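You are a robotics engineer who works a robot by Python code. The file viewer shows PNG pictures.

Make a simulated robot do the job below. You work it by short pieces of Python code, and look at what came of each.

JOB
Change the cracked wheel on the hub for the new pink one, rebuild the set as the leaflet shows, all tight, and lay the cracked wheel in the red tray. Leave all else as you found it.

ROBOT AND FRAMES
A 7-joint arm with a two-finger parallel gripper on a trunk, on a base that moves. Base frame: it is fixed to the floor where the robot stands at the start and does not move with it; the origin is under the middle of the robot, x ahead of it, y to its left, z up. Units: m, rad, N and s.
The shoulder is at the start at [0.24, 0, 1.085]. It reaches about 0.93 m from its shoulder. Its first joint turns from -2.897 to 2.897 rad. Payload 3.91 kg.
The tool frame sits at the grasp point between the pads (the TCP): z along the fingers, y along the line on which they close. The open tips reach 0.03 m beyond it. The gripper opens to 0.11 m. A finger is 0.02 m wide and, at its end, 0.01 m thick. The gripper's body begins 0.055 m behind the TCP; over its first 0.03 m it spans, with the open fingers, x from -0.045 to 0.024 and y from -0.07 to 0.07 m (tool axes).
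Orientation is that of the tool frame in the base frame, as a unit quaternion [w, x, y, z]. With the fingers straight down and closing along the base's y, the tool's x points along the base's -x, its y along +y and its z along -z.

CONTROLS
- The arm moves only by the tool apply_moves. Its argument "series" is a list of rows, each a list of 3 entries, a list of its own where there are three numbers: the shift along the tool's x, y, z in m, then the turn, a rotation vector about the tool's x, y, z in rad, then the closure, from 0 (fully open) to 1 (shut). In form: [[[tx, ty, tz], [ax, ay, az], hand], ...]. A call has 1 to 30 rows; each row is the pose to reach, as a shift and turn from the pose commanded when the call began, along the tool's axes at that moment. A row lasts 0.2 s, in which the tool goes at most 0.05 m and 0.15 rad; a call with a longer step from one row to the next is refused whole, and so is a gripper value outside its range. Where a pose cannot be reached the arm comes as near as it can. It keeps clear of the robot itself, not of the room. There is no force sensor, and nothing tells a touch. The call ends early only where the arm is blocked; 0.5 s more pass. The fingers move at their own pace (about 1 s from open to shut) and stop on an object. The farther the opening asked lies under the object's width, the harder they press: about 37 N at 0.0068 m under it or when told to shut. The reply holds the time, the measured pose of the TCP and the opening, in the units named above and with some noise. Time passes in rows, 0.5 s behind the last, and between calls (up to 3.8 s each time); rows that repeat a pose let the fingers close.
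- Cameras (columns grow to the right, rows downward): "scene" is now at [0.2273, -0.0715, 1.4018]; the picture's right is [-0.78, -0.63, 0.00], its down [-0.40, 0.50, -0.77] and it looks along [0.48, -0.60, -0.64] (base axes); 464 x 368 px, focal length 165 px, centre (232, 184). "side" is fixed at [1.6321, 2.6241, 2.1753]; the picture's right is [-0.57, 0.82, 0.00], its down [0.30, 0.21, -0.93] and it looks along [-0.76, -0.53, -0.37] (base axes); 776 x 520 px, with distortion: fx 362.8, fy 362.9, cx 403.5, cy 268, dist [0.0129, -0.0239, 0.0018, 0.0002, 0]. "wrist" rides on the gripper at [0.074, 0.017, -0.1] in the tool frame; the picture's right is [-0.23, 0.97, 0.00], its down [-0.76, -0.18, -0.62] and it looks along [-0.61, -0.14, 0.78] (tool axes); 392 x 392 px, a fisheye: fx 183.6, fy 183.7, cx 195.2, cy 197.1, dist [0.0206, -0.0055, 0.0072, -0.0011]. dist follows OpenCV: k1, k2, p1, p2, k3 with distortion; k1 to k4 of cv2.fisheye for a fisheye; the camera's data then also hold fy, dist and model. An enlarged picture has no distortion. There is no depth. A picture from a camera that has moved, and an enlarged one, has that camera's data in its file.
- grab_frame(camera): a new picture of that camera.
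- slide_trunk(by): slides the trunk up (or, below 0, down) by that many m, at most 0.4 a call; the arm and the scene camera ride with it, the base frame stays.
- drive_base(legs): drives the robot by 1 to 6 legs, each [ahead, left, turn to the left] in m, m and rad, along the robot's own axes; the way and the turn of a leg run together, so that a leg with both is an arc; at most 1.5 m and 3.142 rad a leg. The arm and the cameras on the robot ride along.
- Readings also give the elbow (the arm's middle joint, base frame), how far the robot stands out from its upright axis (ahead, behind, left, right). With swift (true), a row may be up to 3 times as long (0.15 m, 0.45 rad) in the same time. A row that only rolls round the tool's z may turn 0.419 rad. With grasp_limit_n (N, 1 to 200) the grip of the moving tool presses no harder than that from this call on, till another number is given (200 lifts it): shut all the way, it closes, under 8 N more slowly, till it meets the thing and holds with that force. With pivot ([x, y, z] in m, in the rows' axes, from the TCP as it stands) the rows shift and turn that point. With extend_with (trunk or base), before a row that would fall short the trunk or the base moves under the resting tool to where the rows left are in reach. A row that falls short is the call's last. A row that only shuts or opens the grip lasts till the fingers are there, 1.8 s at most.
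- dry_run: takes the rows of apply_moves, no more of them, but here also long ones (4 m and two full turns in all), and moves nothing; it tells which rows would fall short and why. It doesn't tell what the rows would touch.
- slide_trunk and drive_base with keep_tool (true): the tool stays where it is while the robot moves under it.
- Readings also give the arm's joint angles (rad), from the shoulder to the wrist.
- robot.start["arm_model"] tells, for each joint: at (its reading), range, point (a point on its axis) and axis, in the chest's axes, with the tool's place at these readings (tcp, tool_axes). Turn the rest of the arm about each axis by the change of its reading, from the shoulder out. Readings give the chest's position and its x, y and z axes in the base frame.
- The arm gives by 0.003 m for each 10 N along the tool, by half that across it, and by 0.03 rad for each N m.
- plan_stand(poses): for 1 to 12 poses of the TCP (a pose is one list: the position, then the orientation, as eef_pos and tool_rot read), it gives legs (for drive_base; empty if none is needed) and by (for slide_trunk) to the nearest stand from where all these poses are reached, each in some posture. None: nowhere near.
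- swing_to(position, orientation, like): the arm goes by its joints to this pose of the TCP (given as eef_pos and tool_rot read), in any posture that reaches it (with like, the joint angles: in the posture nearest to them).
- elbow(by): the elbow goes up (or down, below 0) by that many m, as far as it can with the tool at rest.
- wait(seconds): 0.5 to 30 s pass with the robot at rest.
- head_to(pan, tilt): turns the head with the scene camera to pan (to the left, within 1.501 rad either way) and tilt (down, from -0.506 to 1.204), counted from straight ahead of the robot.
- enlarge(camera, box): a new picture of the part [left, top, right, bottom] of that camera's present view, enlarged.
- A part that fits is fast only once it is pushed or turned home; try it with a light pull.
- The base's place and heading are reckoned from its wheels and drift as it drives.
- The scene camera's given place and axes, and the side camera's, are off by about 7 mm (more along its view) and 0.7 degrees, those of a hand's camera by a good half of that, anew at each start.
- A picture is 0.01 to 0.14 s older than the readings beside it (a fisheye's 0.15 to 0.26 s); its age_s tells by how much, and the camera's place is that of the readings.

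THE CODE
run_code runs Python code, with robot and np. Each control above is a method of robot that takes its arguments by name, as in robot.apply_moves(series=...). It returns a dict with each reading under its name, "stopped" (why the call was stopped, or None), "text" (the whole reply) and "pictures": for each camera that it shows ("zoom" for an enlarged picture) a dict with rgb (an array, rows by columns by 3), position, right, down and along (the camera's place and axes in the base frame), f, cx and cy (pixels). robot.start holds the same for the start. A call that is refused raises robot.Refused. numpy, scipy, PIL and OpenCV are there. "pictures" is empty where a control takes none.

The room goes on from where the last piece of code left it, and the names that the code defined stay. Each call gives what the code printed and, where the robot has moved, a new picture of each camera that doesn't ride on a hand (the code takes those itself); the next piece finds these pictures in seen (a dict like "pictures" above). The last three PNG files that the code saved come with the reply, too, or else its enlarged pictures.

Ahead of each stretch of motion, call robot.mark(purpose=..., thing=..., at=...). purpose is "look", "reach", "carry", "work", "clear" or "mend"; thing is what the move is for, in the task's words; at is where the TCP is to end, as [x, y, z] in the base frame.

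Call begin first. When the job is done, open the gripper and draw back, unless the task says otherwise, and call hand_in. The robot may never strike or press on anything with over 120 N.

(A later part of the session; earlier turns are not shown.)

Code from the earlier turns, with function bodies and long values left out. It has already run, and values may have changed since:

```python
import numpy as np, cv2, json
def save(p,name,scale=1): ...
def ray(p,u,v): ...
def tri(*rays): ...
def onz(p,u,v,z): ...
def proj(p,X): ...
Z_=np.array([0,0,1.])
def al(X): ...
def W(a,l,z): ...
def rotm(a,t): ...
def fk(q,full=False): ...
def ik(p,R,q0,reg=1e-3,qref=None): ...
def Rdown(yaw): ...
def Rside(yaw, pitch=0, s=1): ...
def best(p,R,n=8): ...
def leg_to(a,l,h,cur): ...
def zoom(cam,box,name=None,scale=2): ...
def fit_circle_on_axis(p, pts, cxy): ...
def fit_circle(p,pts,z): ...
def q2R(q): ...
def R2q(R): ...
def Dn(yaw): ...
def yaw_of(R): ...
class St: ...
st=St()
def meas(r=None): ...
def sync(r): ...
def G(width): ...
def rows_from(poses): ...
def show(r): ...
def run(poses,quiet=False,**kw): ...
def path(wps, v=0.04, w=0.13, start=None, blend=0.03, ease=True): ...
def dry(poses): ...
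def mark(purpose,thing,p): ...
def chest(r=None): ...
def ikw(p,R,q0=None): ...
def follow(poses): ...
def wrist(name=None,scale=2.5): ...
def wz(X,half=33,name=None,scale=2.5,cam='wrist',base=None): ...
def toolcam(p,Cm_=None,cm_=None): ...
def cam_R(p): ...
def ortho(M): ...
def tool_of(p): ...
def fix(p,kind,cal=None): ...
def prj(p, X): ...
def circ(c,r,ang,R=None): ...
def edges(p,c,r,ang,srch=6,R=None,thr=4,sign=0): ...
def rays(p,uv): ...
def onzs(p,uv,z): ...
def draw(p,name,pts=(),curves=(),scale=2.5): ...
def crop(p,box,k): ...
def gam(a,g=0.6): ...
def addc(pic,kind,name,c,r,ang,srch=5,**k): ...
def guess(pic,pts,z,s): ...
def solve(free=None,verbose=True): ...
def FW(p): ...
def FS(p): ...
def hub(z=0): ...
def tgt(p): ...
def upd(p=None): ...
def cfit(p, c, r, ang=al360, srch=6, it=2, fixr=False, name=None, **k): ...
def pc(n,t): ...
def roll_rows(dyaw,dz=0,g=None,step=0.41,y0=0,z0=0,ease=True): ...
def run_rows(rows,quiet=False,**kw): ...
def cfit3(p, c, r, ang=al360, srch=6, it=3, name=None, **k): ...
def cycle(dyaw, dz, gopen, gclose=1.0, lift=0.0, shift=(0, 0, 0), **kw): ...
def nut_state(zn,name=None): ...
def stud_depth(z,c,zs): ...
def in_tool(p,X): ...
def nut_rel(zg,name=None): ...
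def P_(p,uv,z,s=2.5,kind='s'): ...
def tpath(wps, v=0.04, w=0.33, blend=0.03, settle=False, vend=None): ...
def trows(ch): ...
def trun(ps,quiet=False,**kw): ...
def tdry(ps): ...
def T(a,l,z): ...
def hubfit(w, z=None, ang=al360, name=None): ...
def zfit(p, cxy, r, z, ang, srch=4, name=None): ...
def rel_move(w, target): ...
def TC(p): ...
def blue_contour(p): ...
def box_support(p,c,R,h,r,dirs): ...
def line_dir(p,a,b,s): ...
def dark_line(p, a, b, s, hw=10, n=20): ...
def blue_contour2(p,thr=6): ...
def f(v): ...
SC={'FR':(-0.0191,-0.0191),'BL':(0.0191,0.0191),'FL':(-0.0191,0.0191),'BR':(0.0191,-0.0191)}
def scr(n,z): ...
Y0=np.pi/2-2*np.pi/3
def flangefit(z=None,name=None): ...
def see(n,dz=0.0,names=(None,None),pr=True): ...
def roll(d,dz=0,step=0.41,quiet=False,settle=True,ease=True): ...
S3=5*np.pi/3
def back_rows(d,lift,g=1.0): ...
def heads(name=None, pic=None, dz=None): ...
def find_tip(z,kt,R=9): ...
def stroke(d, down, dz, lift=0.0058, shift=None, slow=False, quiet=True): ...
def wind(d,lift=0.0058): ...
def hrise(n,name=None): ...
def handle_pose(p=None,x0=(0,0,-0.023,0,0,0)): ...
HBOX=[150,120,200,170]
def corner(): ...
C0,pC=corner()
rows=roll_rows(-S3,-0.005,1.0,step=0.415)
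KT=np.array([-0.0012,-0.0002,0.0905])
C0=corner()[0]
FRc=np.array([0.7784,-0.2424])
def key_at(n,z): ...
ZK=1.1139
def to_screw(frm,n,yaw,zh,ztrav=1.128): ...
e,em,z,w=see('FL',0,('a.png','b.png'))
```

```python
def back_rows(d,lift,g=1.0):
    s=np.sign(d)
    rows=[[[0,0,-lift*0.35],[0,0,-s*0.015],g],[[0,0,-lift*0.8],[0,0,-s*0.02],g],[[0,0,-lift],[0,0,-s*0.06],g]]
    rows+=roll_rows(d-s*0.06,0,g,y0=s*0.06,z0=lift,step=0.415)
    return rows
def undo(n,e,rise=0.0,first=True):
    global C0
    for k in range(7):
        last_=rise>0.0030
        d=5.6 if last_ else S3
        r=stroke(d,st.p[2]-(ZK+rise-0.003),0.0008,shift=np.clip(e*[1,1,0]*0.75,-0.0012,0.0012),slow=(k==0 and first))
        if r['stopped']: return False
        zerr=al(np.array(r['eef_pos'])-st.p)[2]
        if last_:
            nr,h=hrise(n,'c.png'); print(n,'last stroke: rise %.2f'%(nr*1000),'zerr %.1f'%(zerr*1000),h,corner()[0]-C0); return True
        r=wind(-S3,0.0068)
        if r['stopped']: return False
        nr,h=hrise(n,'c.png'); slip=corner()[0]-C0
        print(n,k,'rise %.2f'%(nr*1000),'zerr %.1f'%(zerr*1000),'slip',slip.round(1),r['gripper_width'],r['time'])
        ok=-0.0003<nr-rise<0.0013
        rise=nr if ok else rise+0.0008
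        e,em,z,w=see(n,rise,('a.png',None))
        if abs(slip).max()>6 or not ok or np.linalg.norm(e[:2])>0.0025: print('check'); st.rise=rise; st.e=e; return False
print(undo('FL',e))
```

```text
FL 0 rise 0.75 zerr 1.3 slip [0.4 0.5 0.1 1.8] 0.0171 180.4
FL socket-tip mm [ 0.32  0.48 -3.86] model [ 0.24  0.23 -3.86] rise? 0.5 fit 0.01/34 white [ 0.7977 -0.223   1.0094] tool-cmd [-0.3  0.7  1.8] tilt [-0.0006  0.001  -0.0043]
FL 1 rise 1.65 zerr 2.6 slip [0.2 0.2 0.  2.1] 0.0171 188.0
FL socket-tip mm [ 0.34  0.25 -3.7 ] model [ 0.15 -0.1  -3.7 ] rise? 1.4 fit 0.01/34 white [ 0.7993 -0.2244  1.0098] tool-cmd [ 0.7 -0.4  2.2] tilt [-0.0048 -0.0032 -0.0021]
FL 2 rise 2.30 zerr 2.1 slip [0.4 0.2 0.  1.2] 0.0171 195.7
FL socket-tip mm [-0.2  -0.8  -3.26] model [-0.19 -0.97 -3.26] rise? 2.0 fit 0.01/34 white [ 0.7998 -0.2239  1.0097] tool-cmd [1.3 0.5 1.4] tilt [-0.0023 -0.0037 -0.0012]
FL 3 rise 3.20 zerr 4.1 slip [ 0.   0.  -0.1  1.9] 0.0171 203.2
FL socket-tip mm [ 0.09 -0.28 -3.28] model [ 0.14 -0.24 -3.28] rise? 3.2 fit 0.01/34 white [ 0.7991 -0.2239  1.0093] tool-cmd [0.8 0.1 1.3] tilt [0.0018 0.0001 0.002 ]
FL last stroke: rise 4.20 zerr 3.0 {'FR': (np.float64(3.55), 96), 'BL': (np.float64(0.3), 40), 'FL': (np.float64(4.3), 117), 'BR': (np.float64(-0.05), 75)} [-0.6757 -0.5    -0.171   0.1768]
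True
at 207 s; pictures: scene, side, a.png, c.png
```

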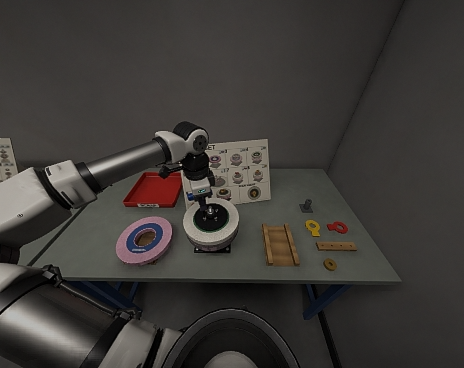

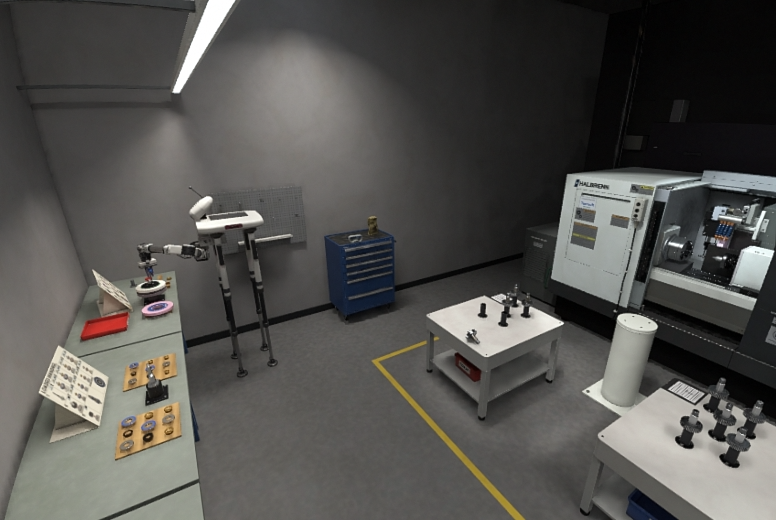

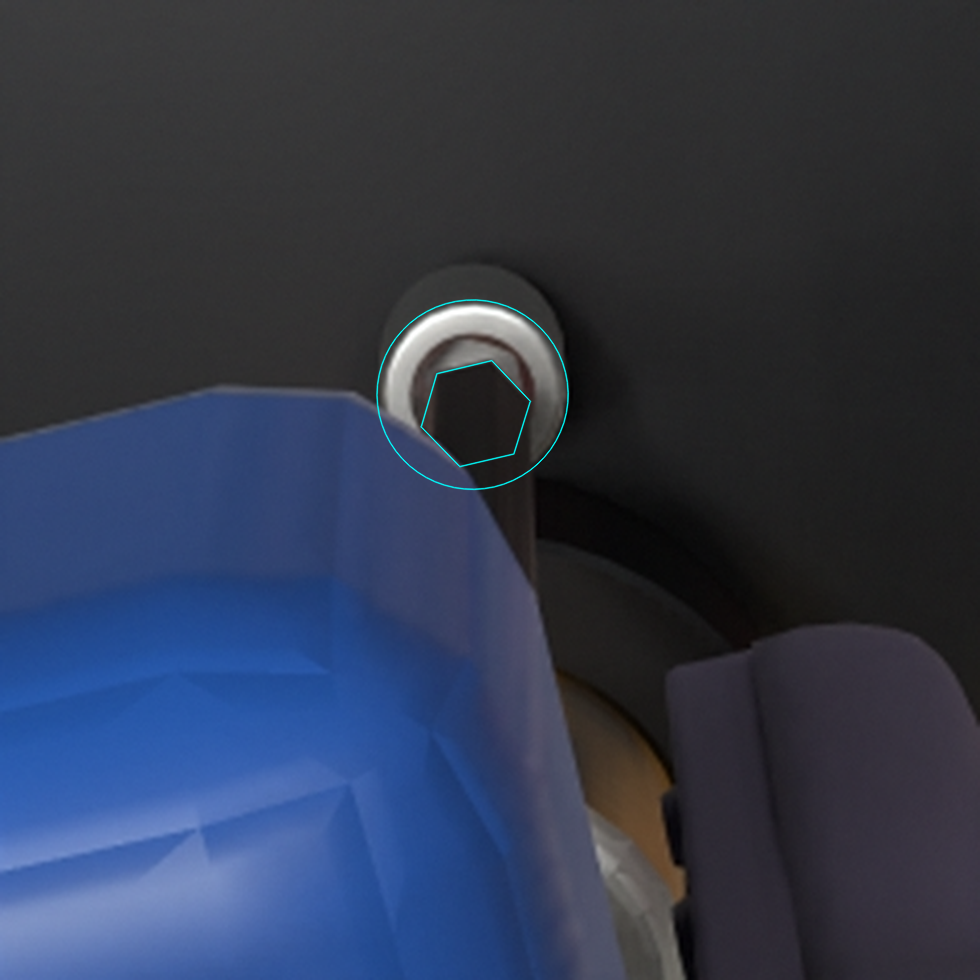

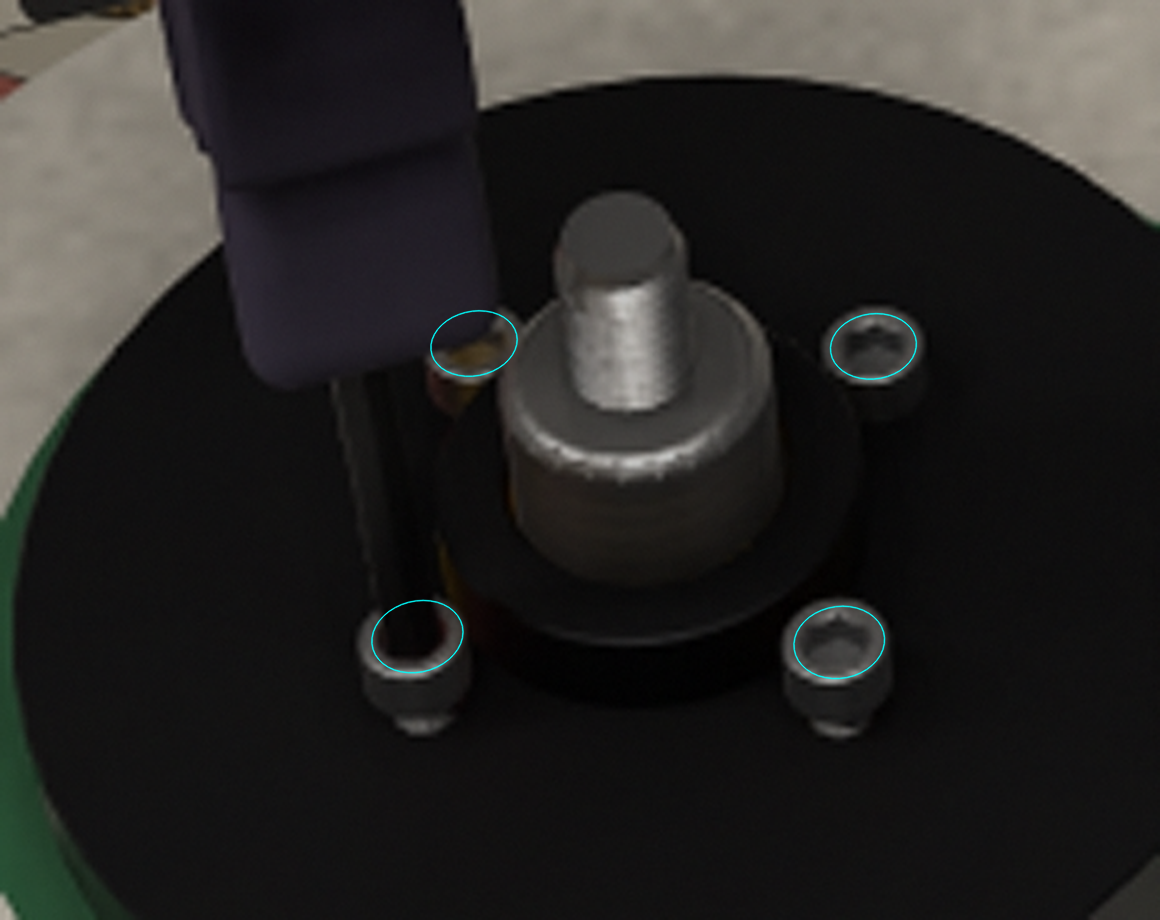

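```python
def extra(n):
    d=2*np.pi/3; rows=back_rows(-d,0.006)
    z0=-0.006; rows+=[[[0,0,-0.003],[0,0,d],1.0],[[0,0,0.0],[0,0,d],1.0]]
    rows+=[[[0,0,0.0],[0,0,float(d-v)],1.0] for v in (0.1,0.5,0.9,1.3,1.7,2.0,d)]
    r=run_rows(rows,quiet=True); print(n,'after extra',hrise(n),corner()[0]-C0,r['stopped'])
extra('FL')
mark('work','back left screw',key_at('BL',ZK))
to_screw('FL','BL',Y0,ZK+0.004)
e,em,z,w=see('BL',0,('a.png','b.png')); print(find_tip(z,KT),corner()[0]-C0,heads('c.png'))
```

```text
FL after extra (np.float64(0.0038), {'FR': (np.float64(3.6), 98), 'BL': (np.float64(0.25), 34), 'FL': (np.float64(3.9), 115), 'BR': (np.float64(-0.0), 78)}) [-0.4936 -0.5     0.171   0.    ] None
t 215.8 stop None | alz [ 0.8162 -0.2041  1.1204] yaw -0.528 err mm [-0.4  0.1  2.5] rot [-0.    -0.006 -0.005] w 0.0171 
   q [-1.248, 1.754, 1.264, 1.979, 1.281, 1.768, 2.885] elb [0.55 0.02 1.24] trunk [-0.68, 0.002]
BL socket-tip mm [-1.45  0.89 -5.29] model [-1.56  0.86 -5.29] rise? 0.2 fit 0.01/32 white [ 0.7987 -0.2224  1.0099] tool-cmd [1.1 0.8 3.6] tilt [ 0.0007 -0.0075 -0.0044]
(array([-0.0008,  0.0002,  0.0905]), np.float64(0.1533962895397763)) [26.3054 28.5    27.1656 21.0364] {'FR': (np.float64(3.5), 93), 'BL': (np.float64(0.15), 64), 'FL': (np.float64(3.95), 90), 'BR': (np.float64(-0.15), 79)}
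at 216 s; pictures: scene, side, a.png, b.png, c.png
```

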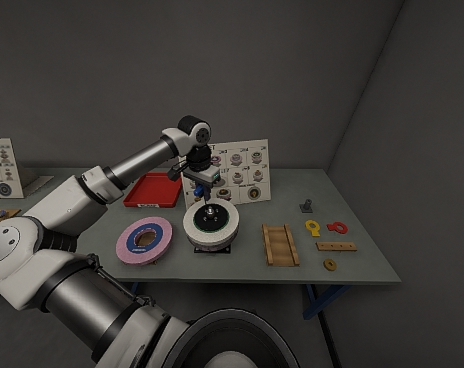

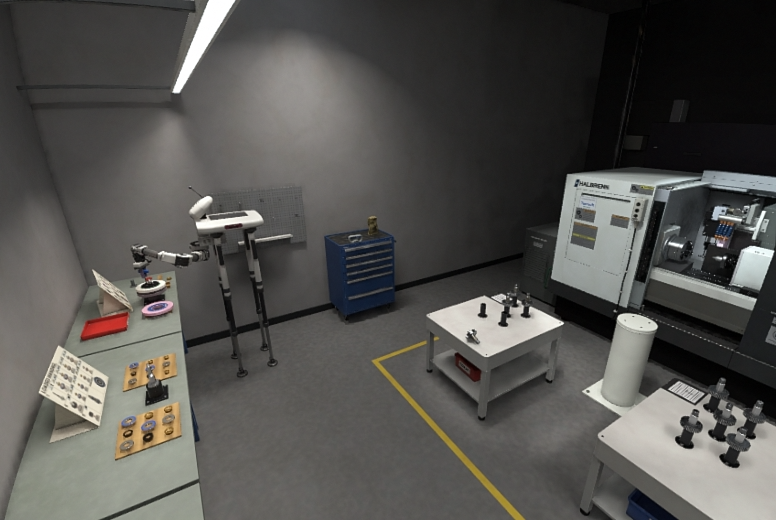

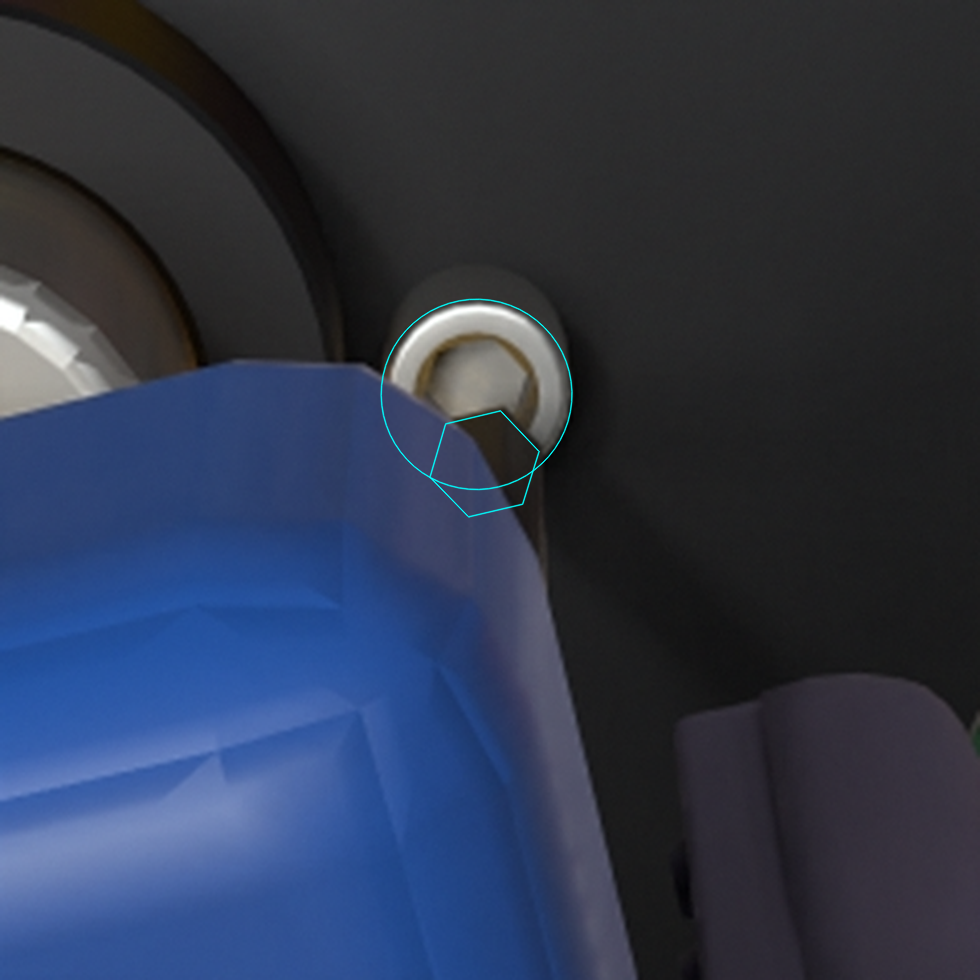

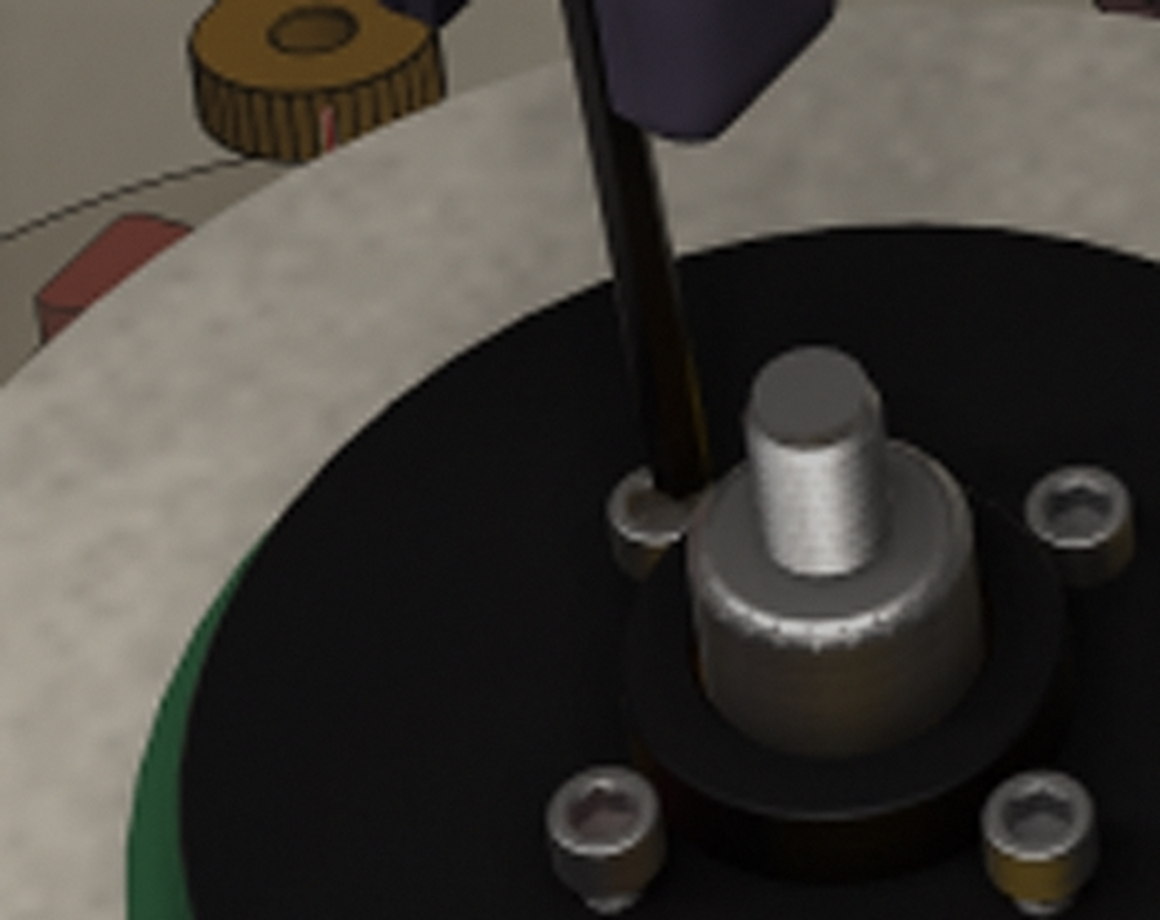

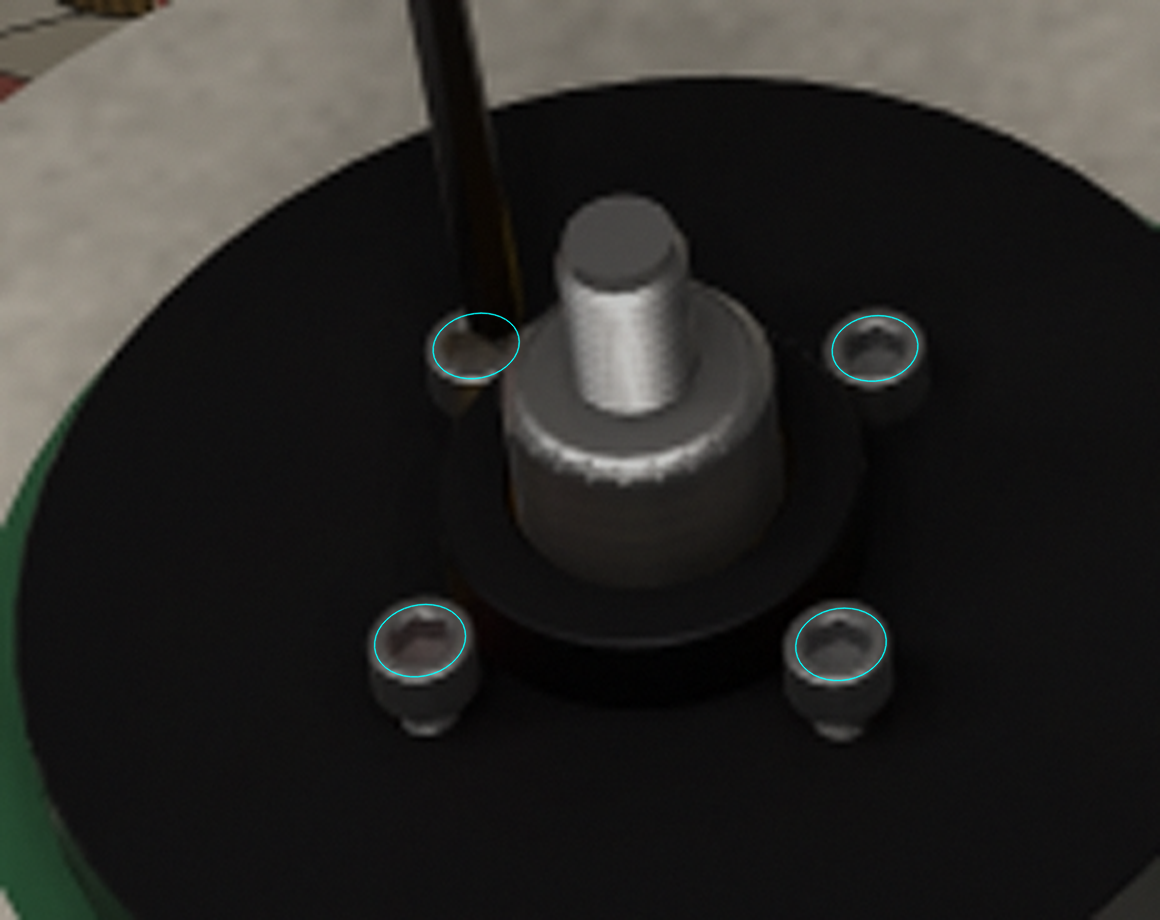

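```python
KT=np.array([-0.0027,-0.0004,0.0943])
e,em,z,w=see('BL',0,('a.png',None))
mark('mend','hex key in the grip',st.p-Z_*0.012)
g=st.p+e*[1,1,0]*1.05
r=trun([(g,Y0,1),(g+Z_*(e[2]*0.5),Y0,1),(g+Z_*(e[2]-0.0032),Y0,1),(g+Z_*(e[2]-0.0032),Y0,1)])
e,em,z,w=see('BL',0,('b.png','c.png')); print(corner()[0]-C0)
```

```text
BL socket-tip mm [-2.68  1.81 -1.5 ] model [-2.78  1.78 -1.5 ] rise? 0.1 fit 0.01/32 white [ 0.7987 -0.2224  1.0099] tool-cmd [1.1 0.8 3.6] tilt [ 0.0007 -0.0075 -0.0044]
t 216.7 stop None | alz [ 0.8142 -0.2034  1.1193] yaw -0.526 err mm [ 0.4 -1.1  6.1] rot [-0.007 -0.018 -0.002] w 0.0171 
   q [-1.26, 1.747, 1.258, 1.991, 1.285, 1.761, 2.887] elb [0.54 0.02 1.24] trunk [-0.68, 0.002]
BL socket-tip mm [-1.15  1.04 -1.36] model [-1.07  0.94 -1.36] rise? -0.3 fit 0.01/29 white [ 0.7995 -0.224   1.0093] tool-cmd [ 2.1 -1.4  7.5] tilt [-0.0048 -0.018  -0.0052]
[25.8775 28.     26.7812 21.0364]
at 217 s; pictures: scene, side, a.png, b.png, c.png
```

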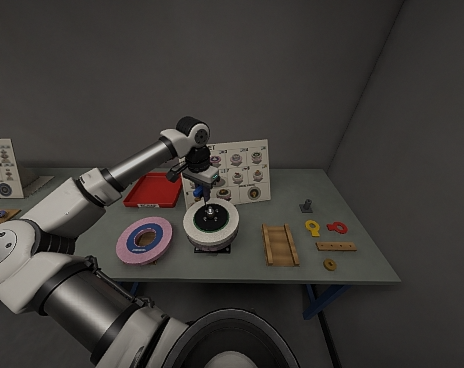

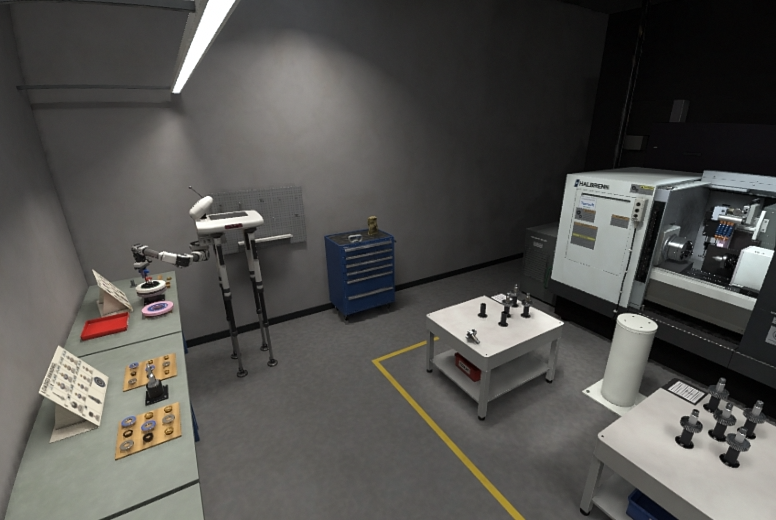

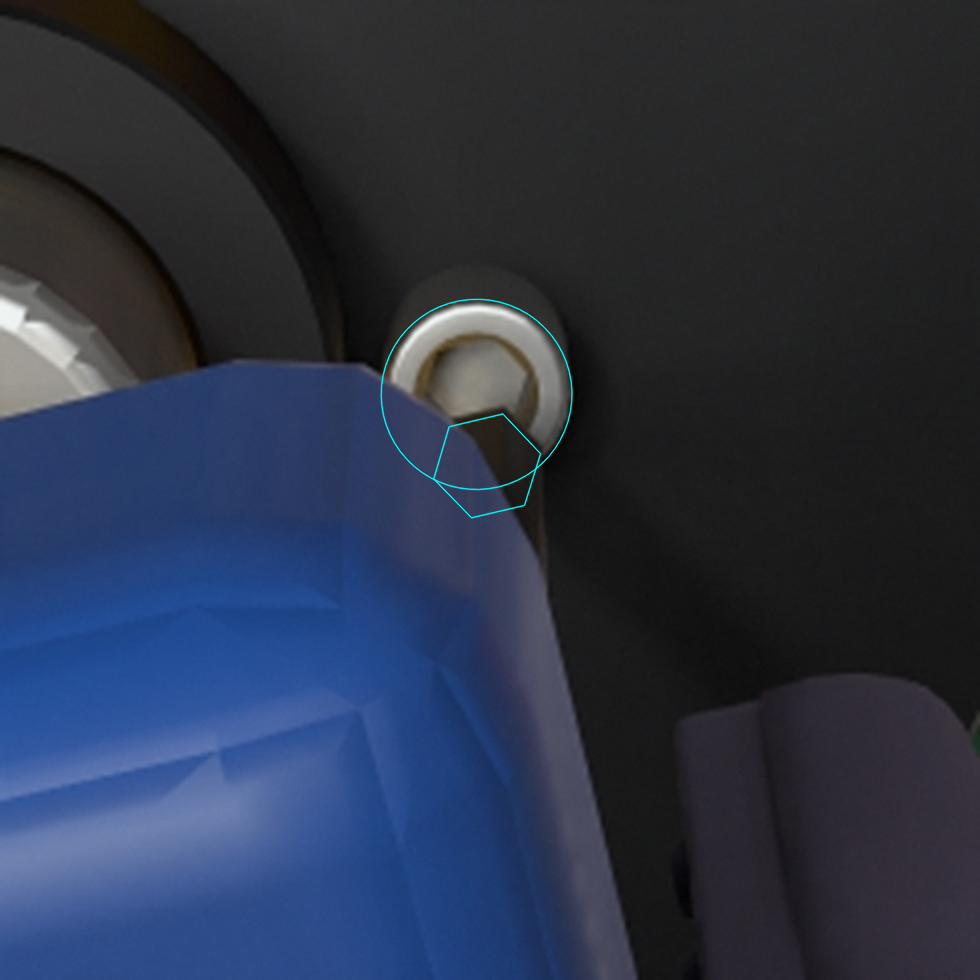

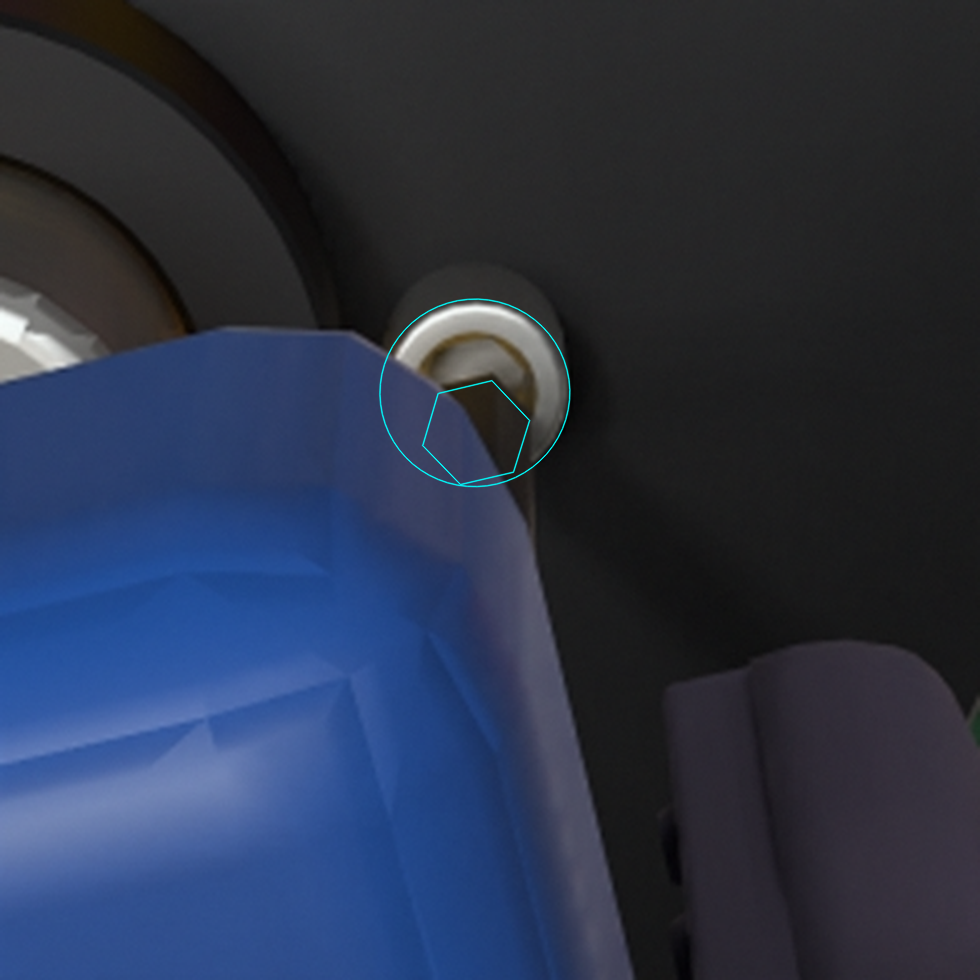

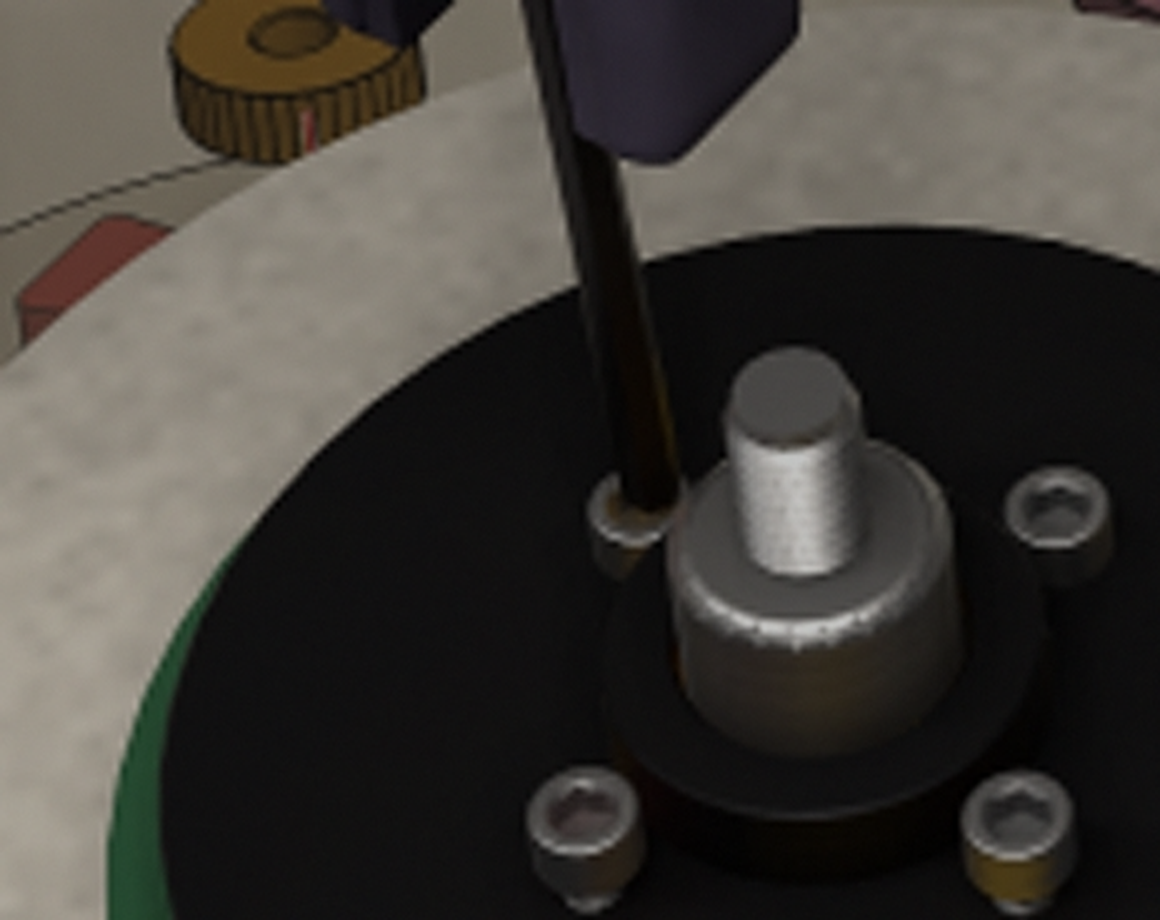

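```python
KT=np.array([-0.0030,-0.0005,0.0957])
g=st.p+Z_*0.0075
r=trun([(g-Z_*0.002,Y0,1),(g,Y0,1),(g+W(-0.0004,0.0004,0),Y0,1),(g+W(-0.0004,0.0004,0),Y0,1)])
e,em,z,w=see('BL',0,('a.png','b.png')); print(corner()[0]-C0)
```

```text
t 217.6 stop None | alz [ 0.8146 -0.2022  1.1217] yaw -0.527 err mm [ 1.2 -0.3  1. ] rot [ 0.002 -0.004 -0.004] w 0.0171 
   q [-1.257, 1.754, 1.258, 1.983, 1.276, 1.775, 2.887] elb [0.54 0.02 1.24] trunk [-0.68, 0.002]
BL socket-tip mm [ 0.68 -0.51 -1.27] model [ 0.72 -0.59 -1.27] rise? -0.2 fit 0.04/22 white [ 0.7995 -0.2246  1.0088] tool-cmd [ 1.7 -1.2  0.9] tilt [ 0.0018 -0.0049 -0.0039]
[25.7598 28.25   26.8244 21.5668]
at 218 s; pictures: scene, side, a.png, b.png
```

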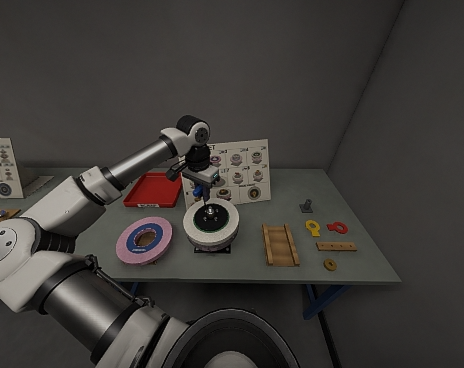

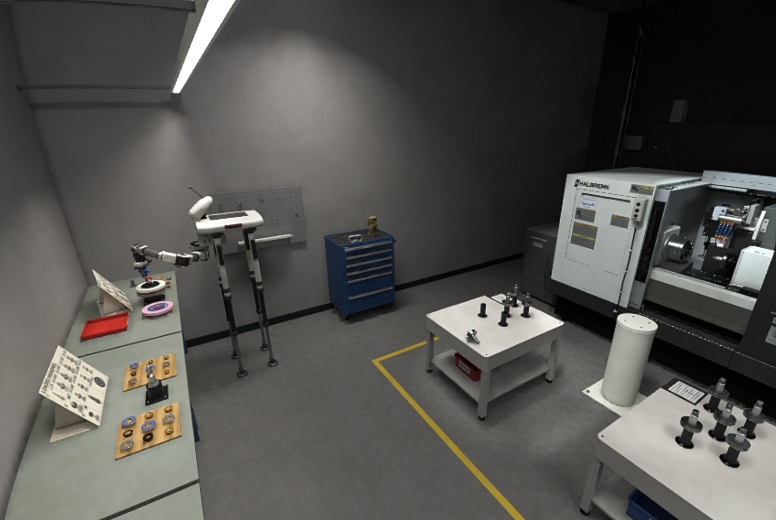

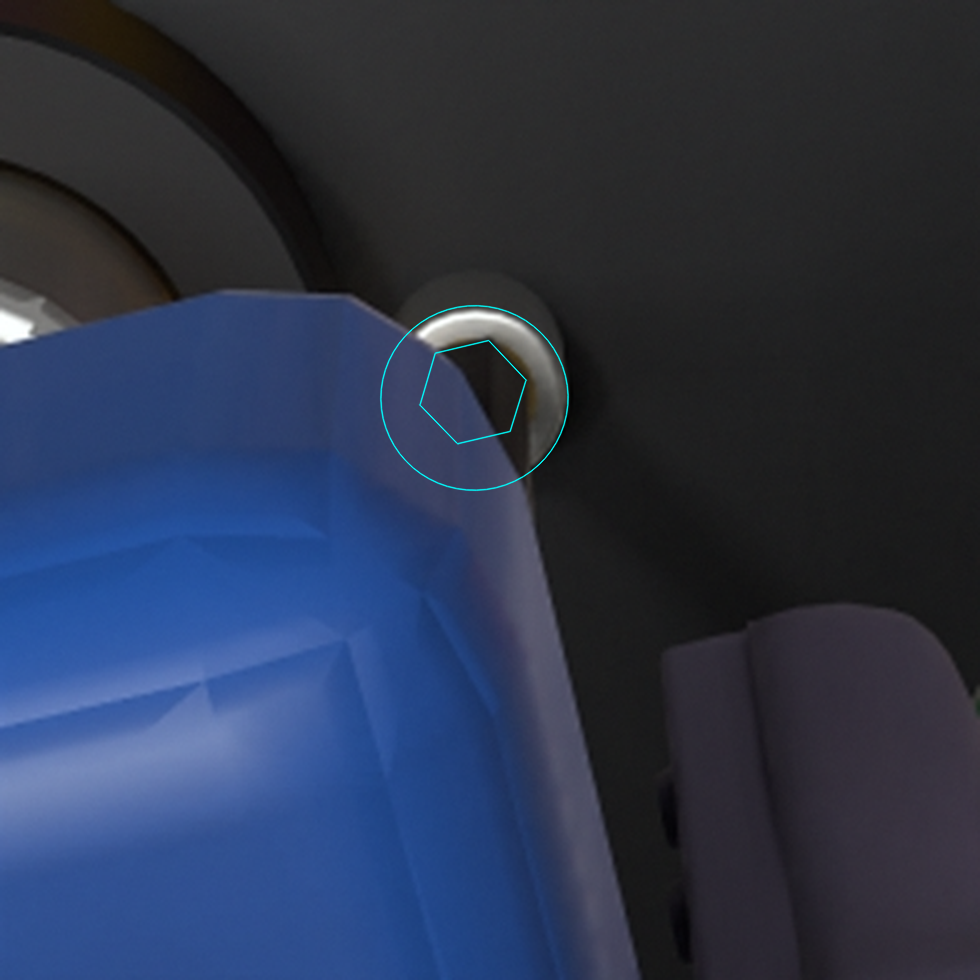

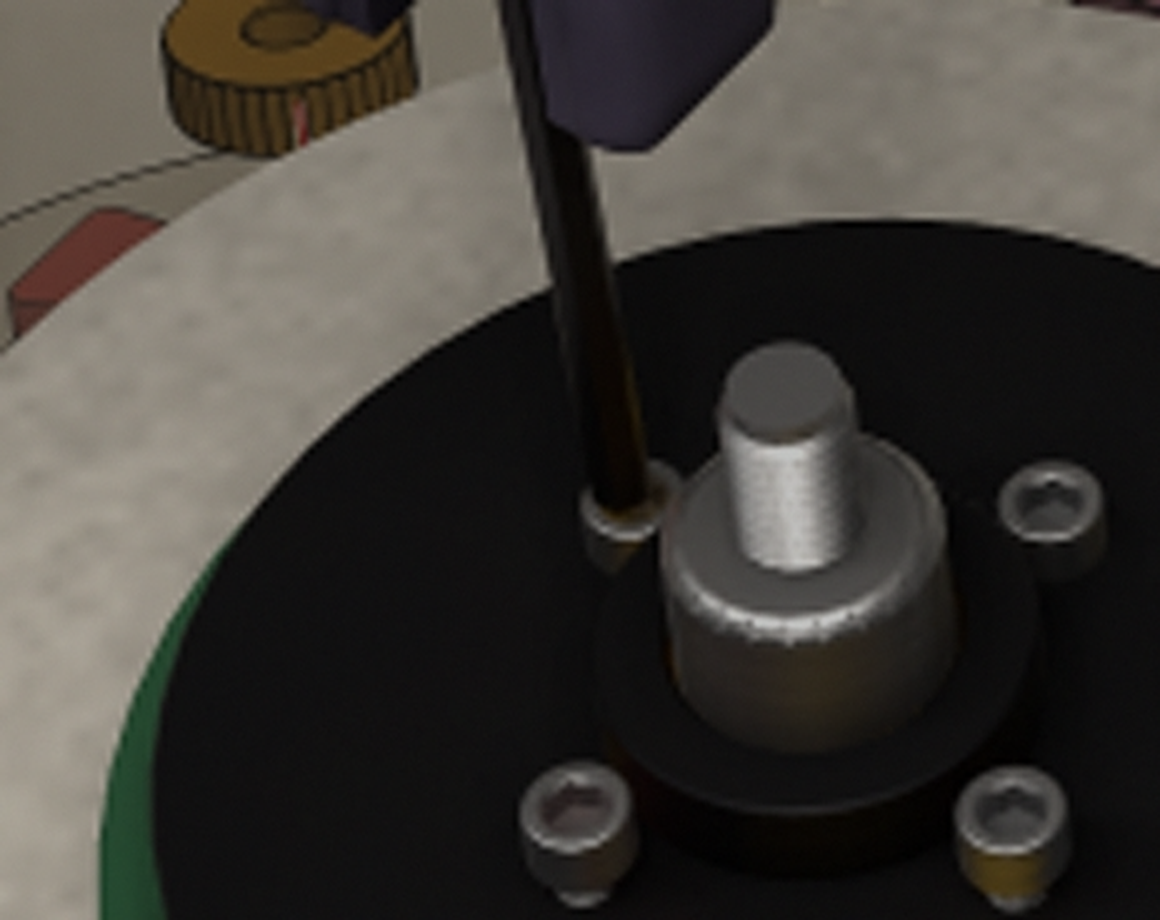

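```python
g=st.p+e*[1,1,0]*0.9
r=trun([(g,Y0,1),(g-Z_*0.001,Y0,1),(g-Z_*0.0046,Y0,1),(g-Z_*0.0046,Y0,1)])
e,em,z,w=see('BL',0,('a.png','b.png')); print(corner()[0]-C0)
```

```text
t 218.6 stop None | alz [ 0.8143 -0.2026  1.1196] yaw -0.527 err mm [ 0.3 -0.2  3.5] rot [-0.002 -0.006 -0.004] w 0.0171 
   q [-1.258, 1.751, 1.262, 1.988, 1.281, 1.768, 2.885] elb [0.54 0.02 1.24] trunk [-0.68, 0.002]
BL socket-tip mm [ 0.17 -0.12  0.53] model [ 0.23 -0.24  0.53] rise? -0.3 fit 0.01/23 white [ 0.7988 -0.225   1.0085] tool-cmd [ 0.5 -1.2  3.3] tilt [-0.0011 -0.0084 -0.0046]
[25.7526 28.25   26.7389 21.0364]
at 219 s; pictures: scene, side, a.png, b.png
```

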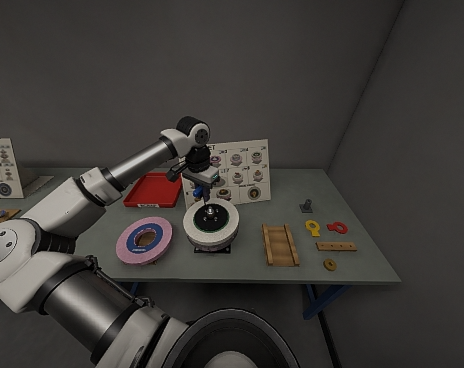

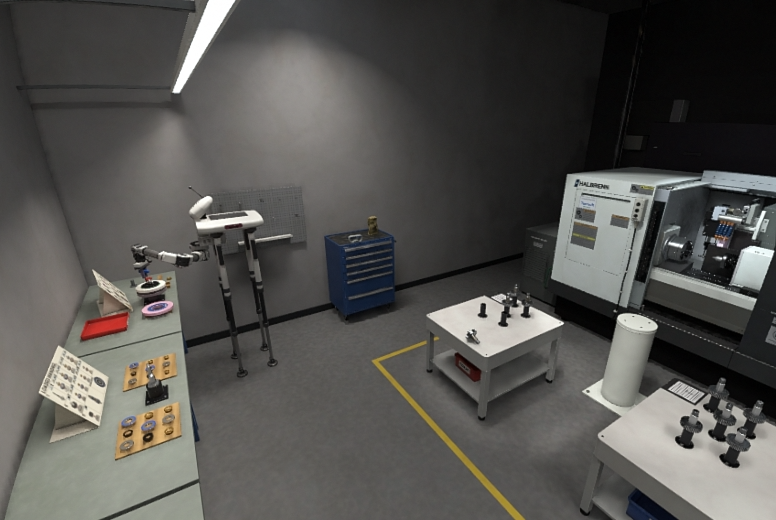

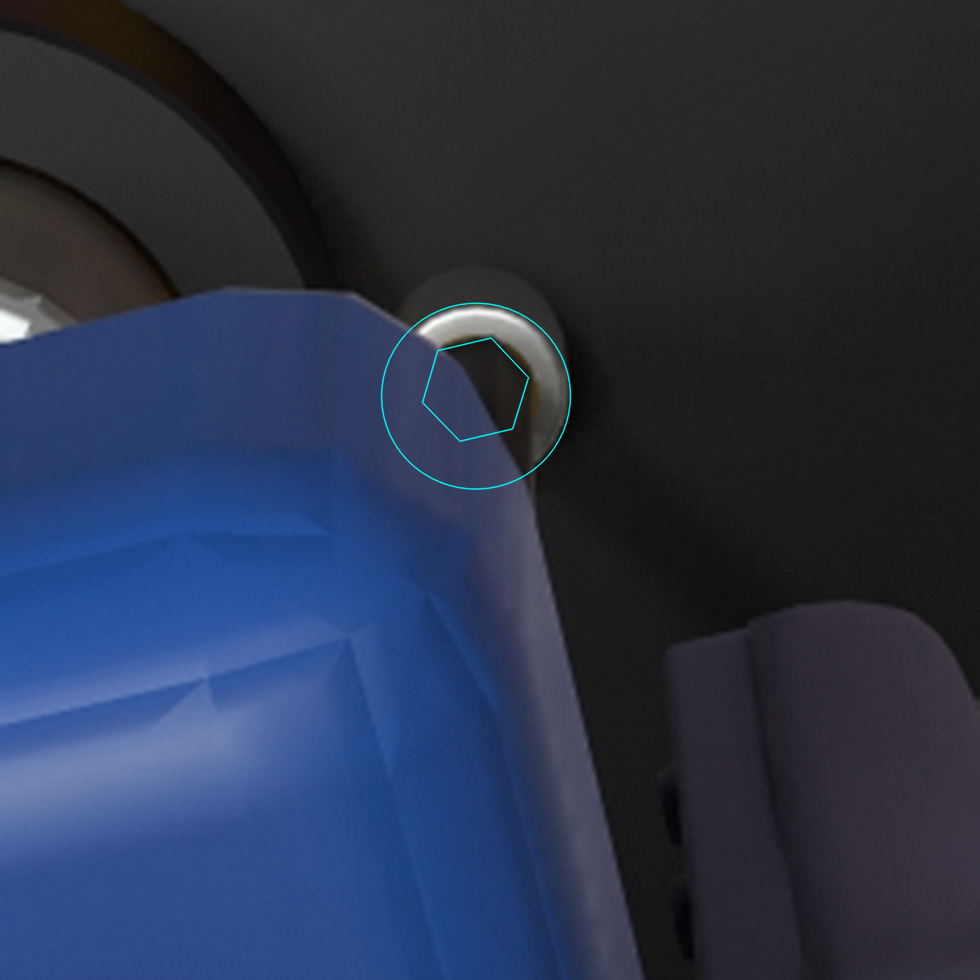

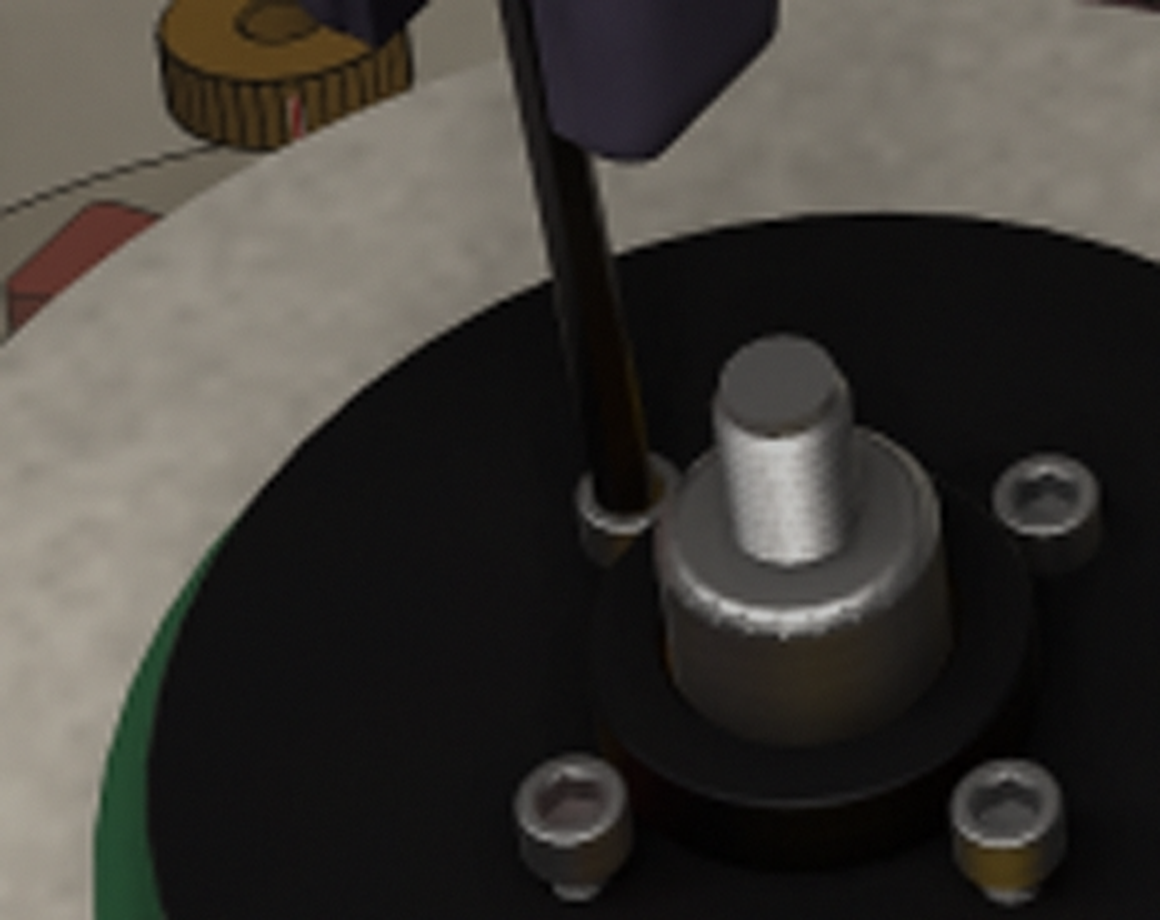

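```python
sh=st.R@np.array([KT[0],KT[1],0]); p0=st.p.copy()
r=trun([(p0,Y0+0.05,1),(p0+sh*0.4-Z_*0.002,Y0+0.08,1),(p0+sh*0.8-Z_*0.005,Y0+0.03,1),(p0+sh-Z_*0.008,Y0,1),(p0+sh-Z_*0.0105,Y0,1),(p0+sh-Z_*0.0105,Y0,1)],grasp_limit_n=6)
print(corner()[0]-C0, handle_pose())
KT=np.array([0,0,0.087]); e,em,z,w=see('BL',0,('a.png','b.png'))
```

```text
t 219.9 stop None | alz [ 0.8166 -0.2037  1.1114] yaw -0.523 err mm [0.2 0.6 5.8] rot [-0.002 -0.008  0.001] w 0.018 
   q [-1.253, 1.738, 1.278, 1.993, 1.299, 1.756, 2.876] elb [0.54 0.02 1.24] trunk [-0.68, 0.002]
[2.8082 3.5    3.2673 4.5962] (array([ 0.0001, -0.0007, -0.0189, -0.0027, -0.0087, -0.0016]), np.float64(0.6359790396181866))
BL socket-tip mm [ 0.43 -0.39 -0.93] model [ 0.45 -0.64 -0.93] rise? -0.4 fit 0.01/32 white [ 0.7993 -0.2232  1.0082] tool-cmd [0.8 1.  6.3] tilt [-0.0018 -0.0093  0.0033]
at 220 s; pictures: scene, side, a.png, b.png
```

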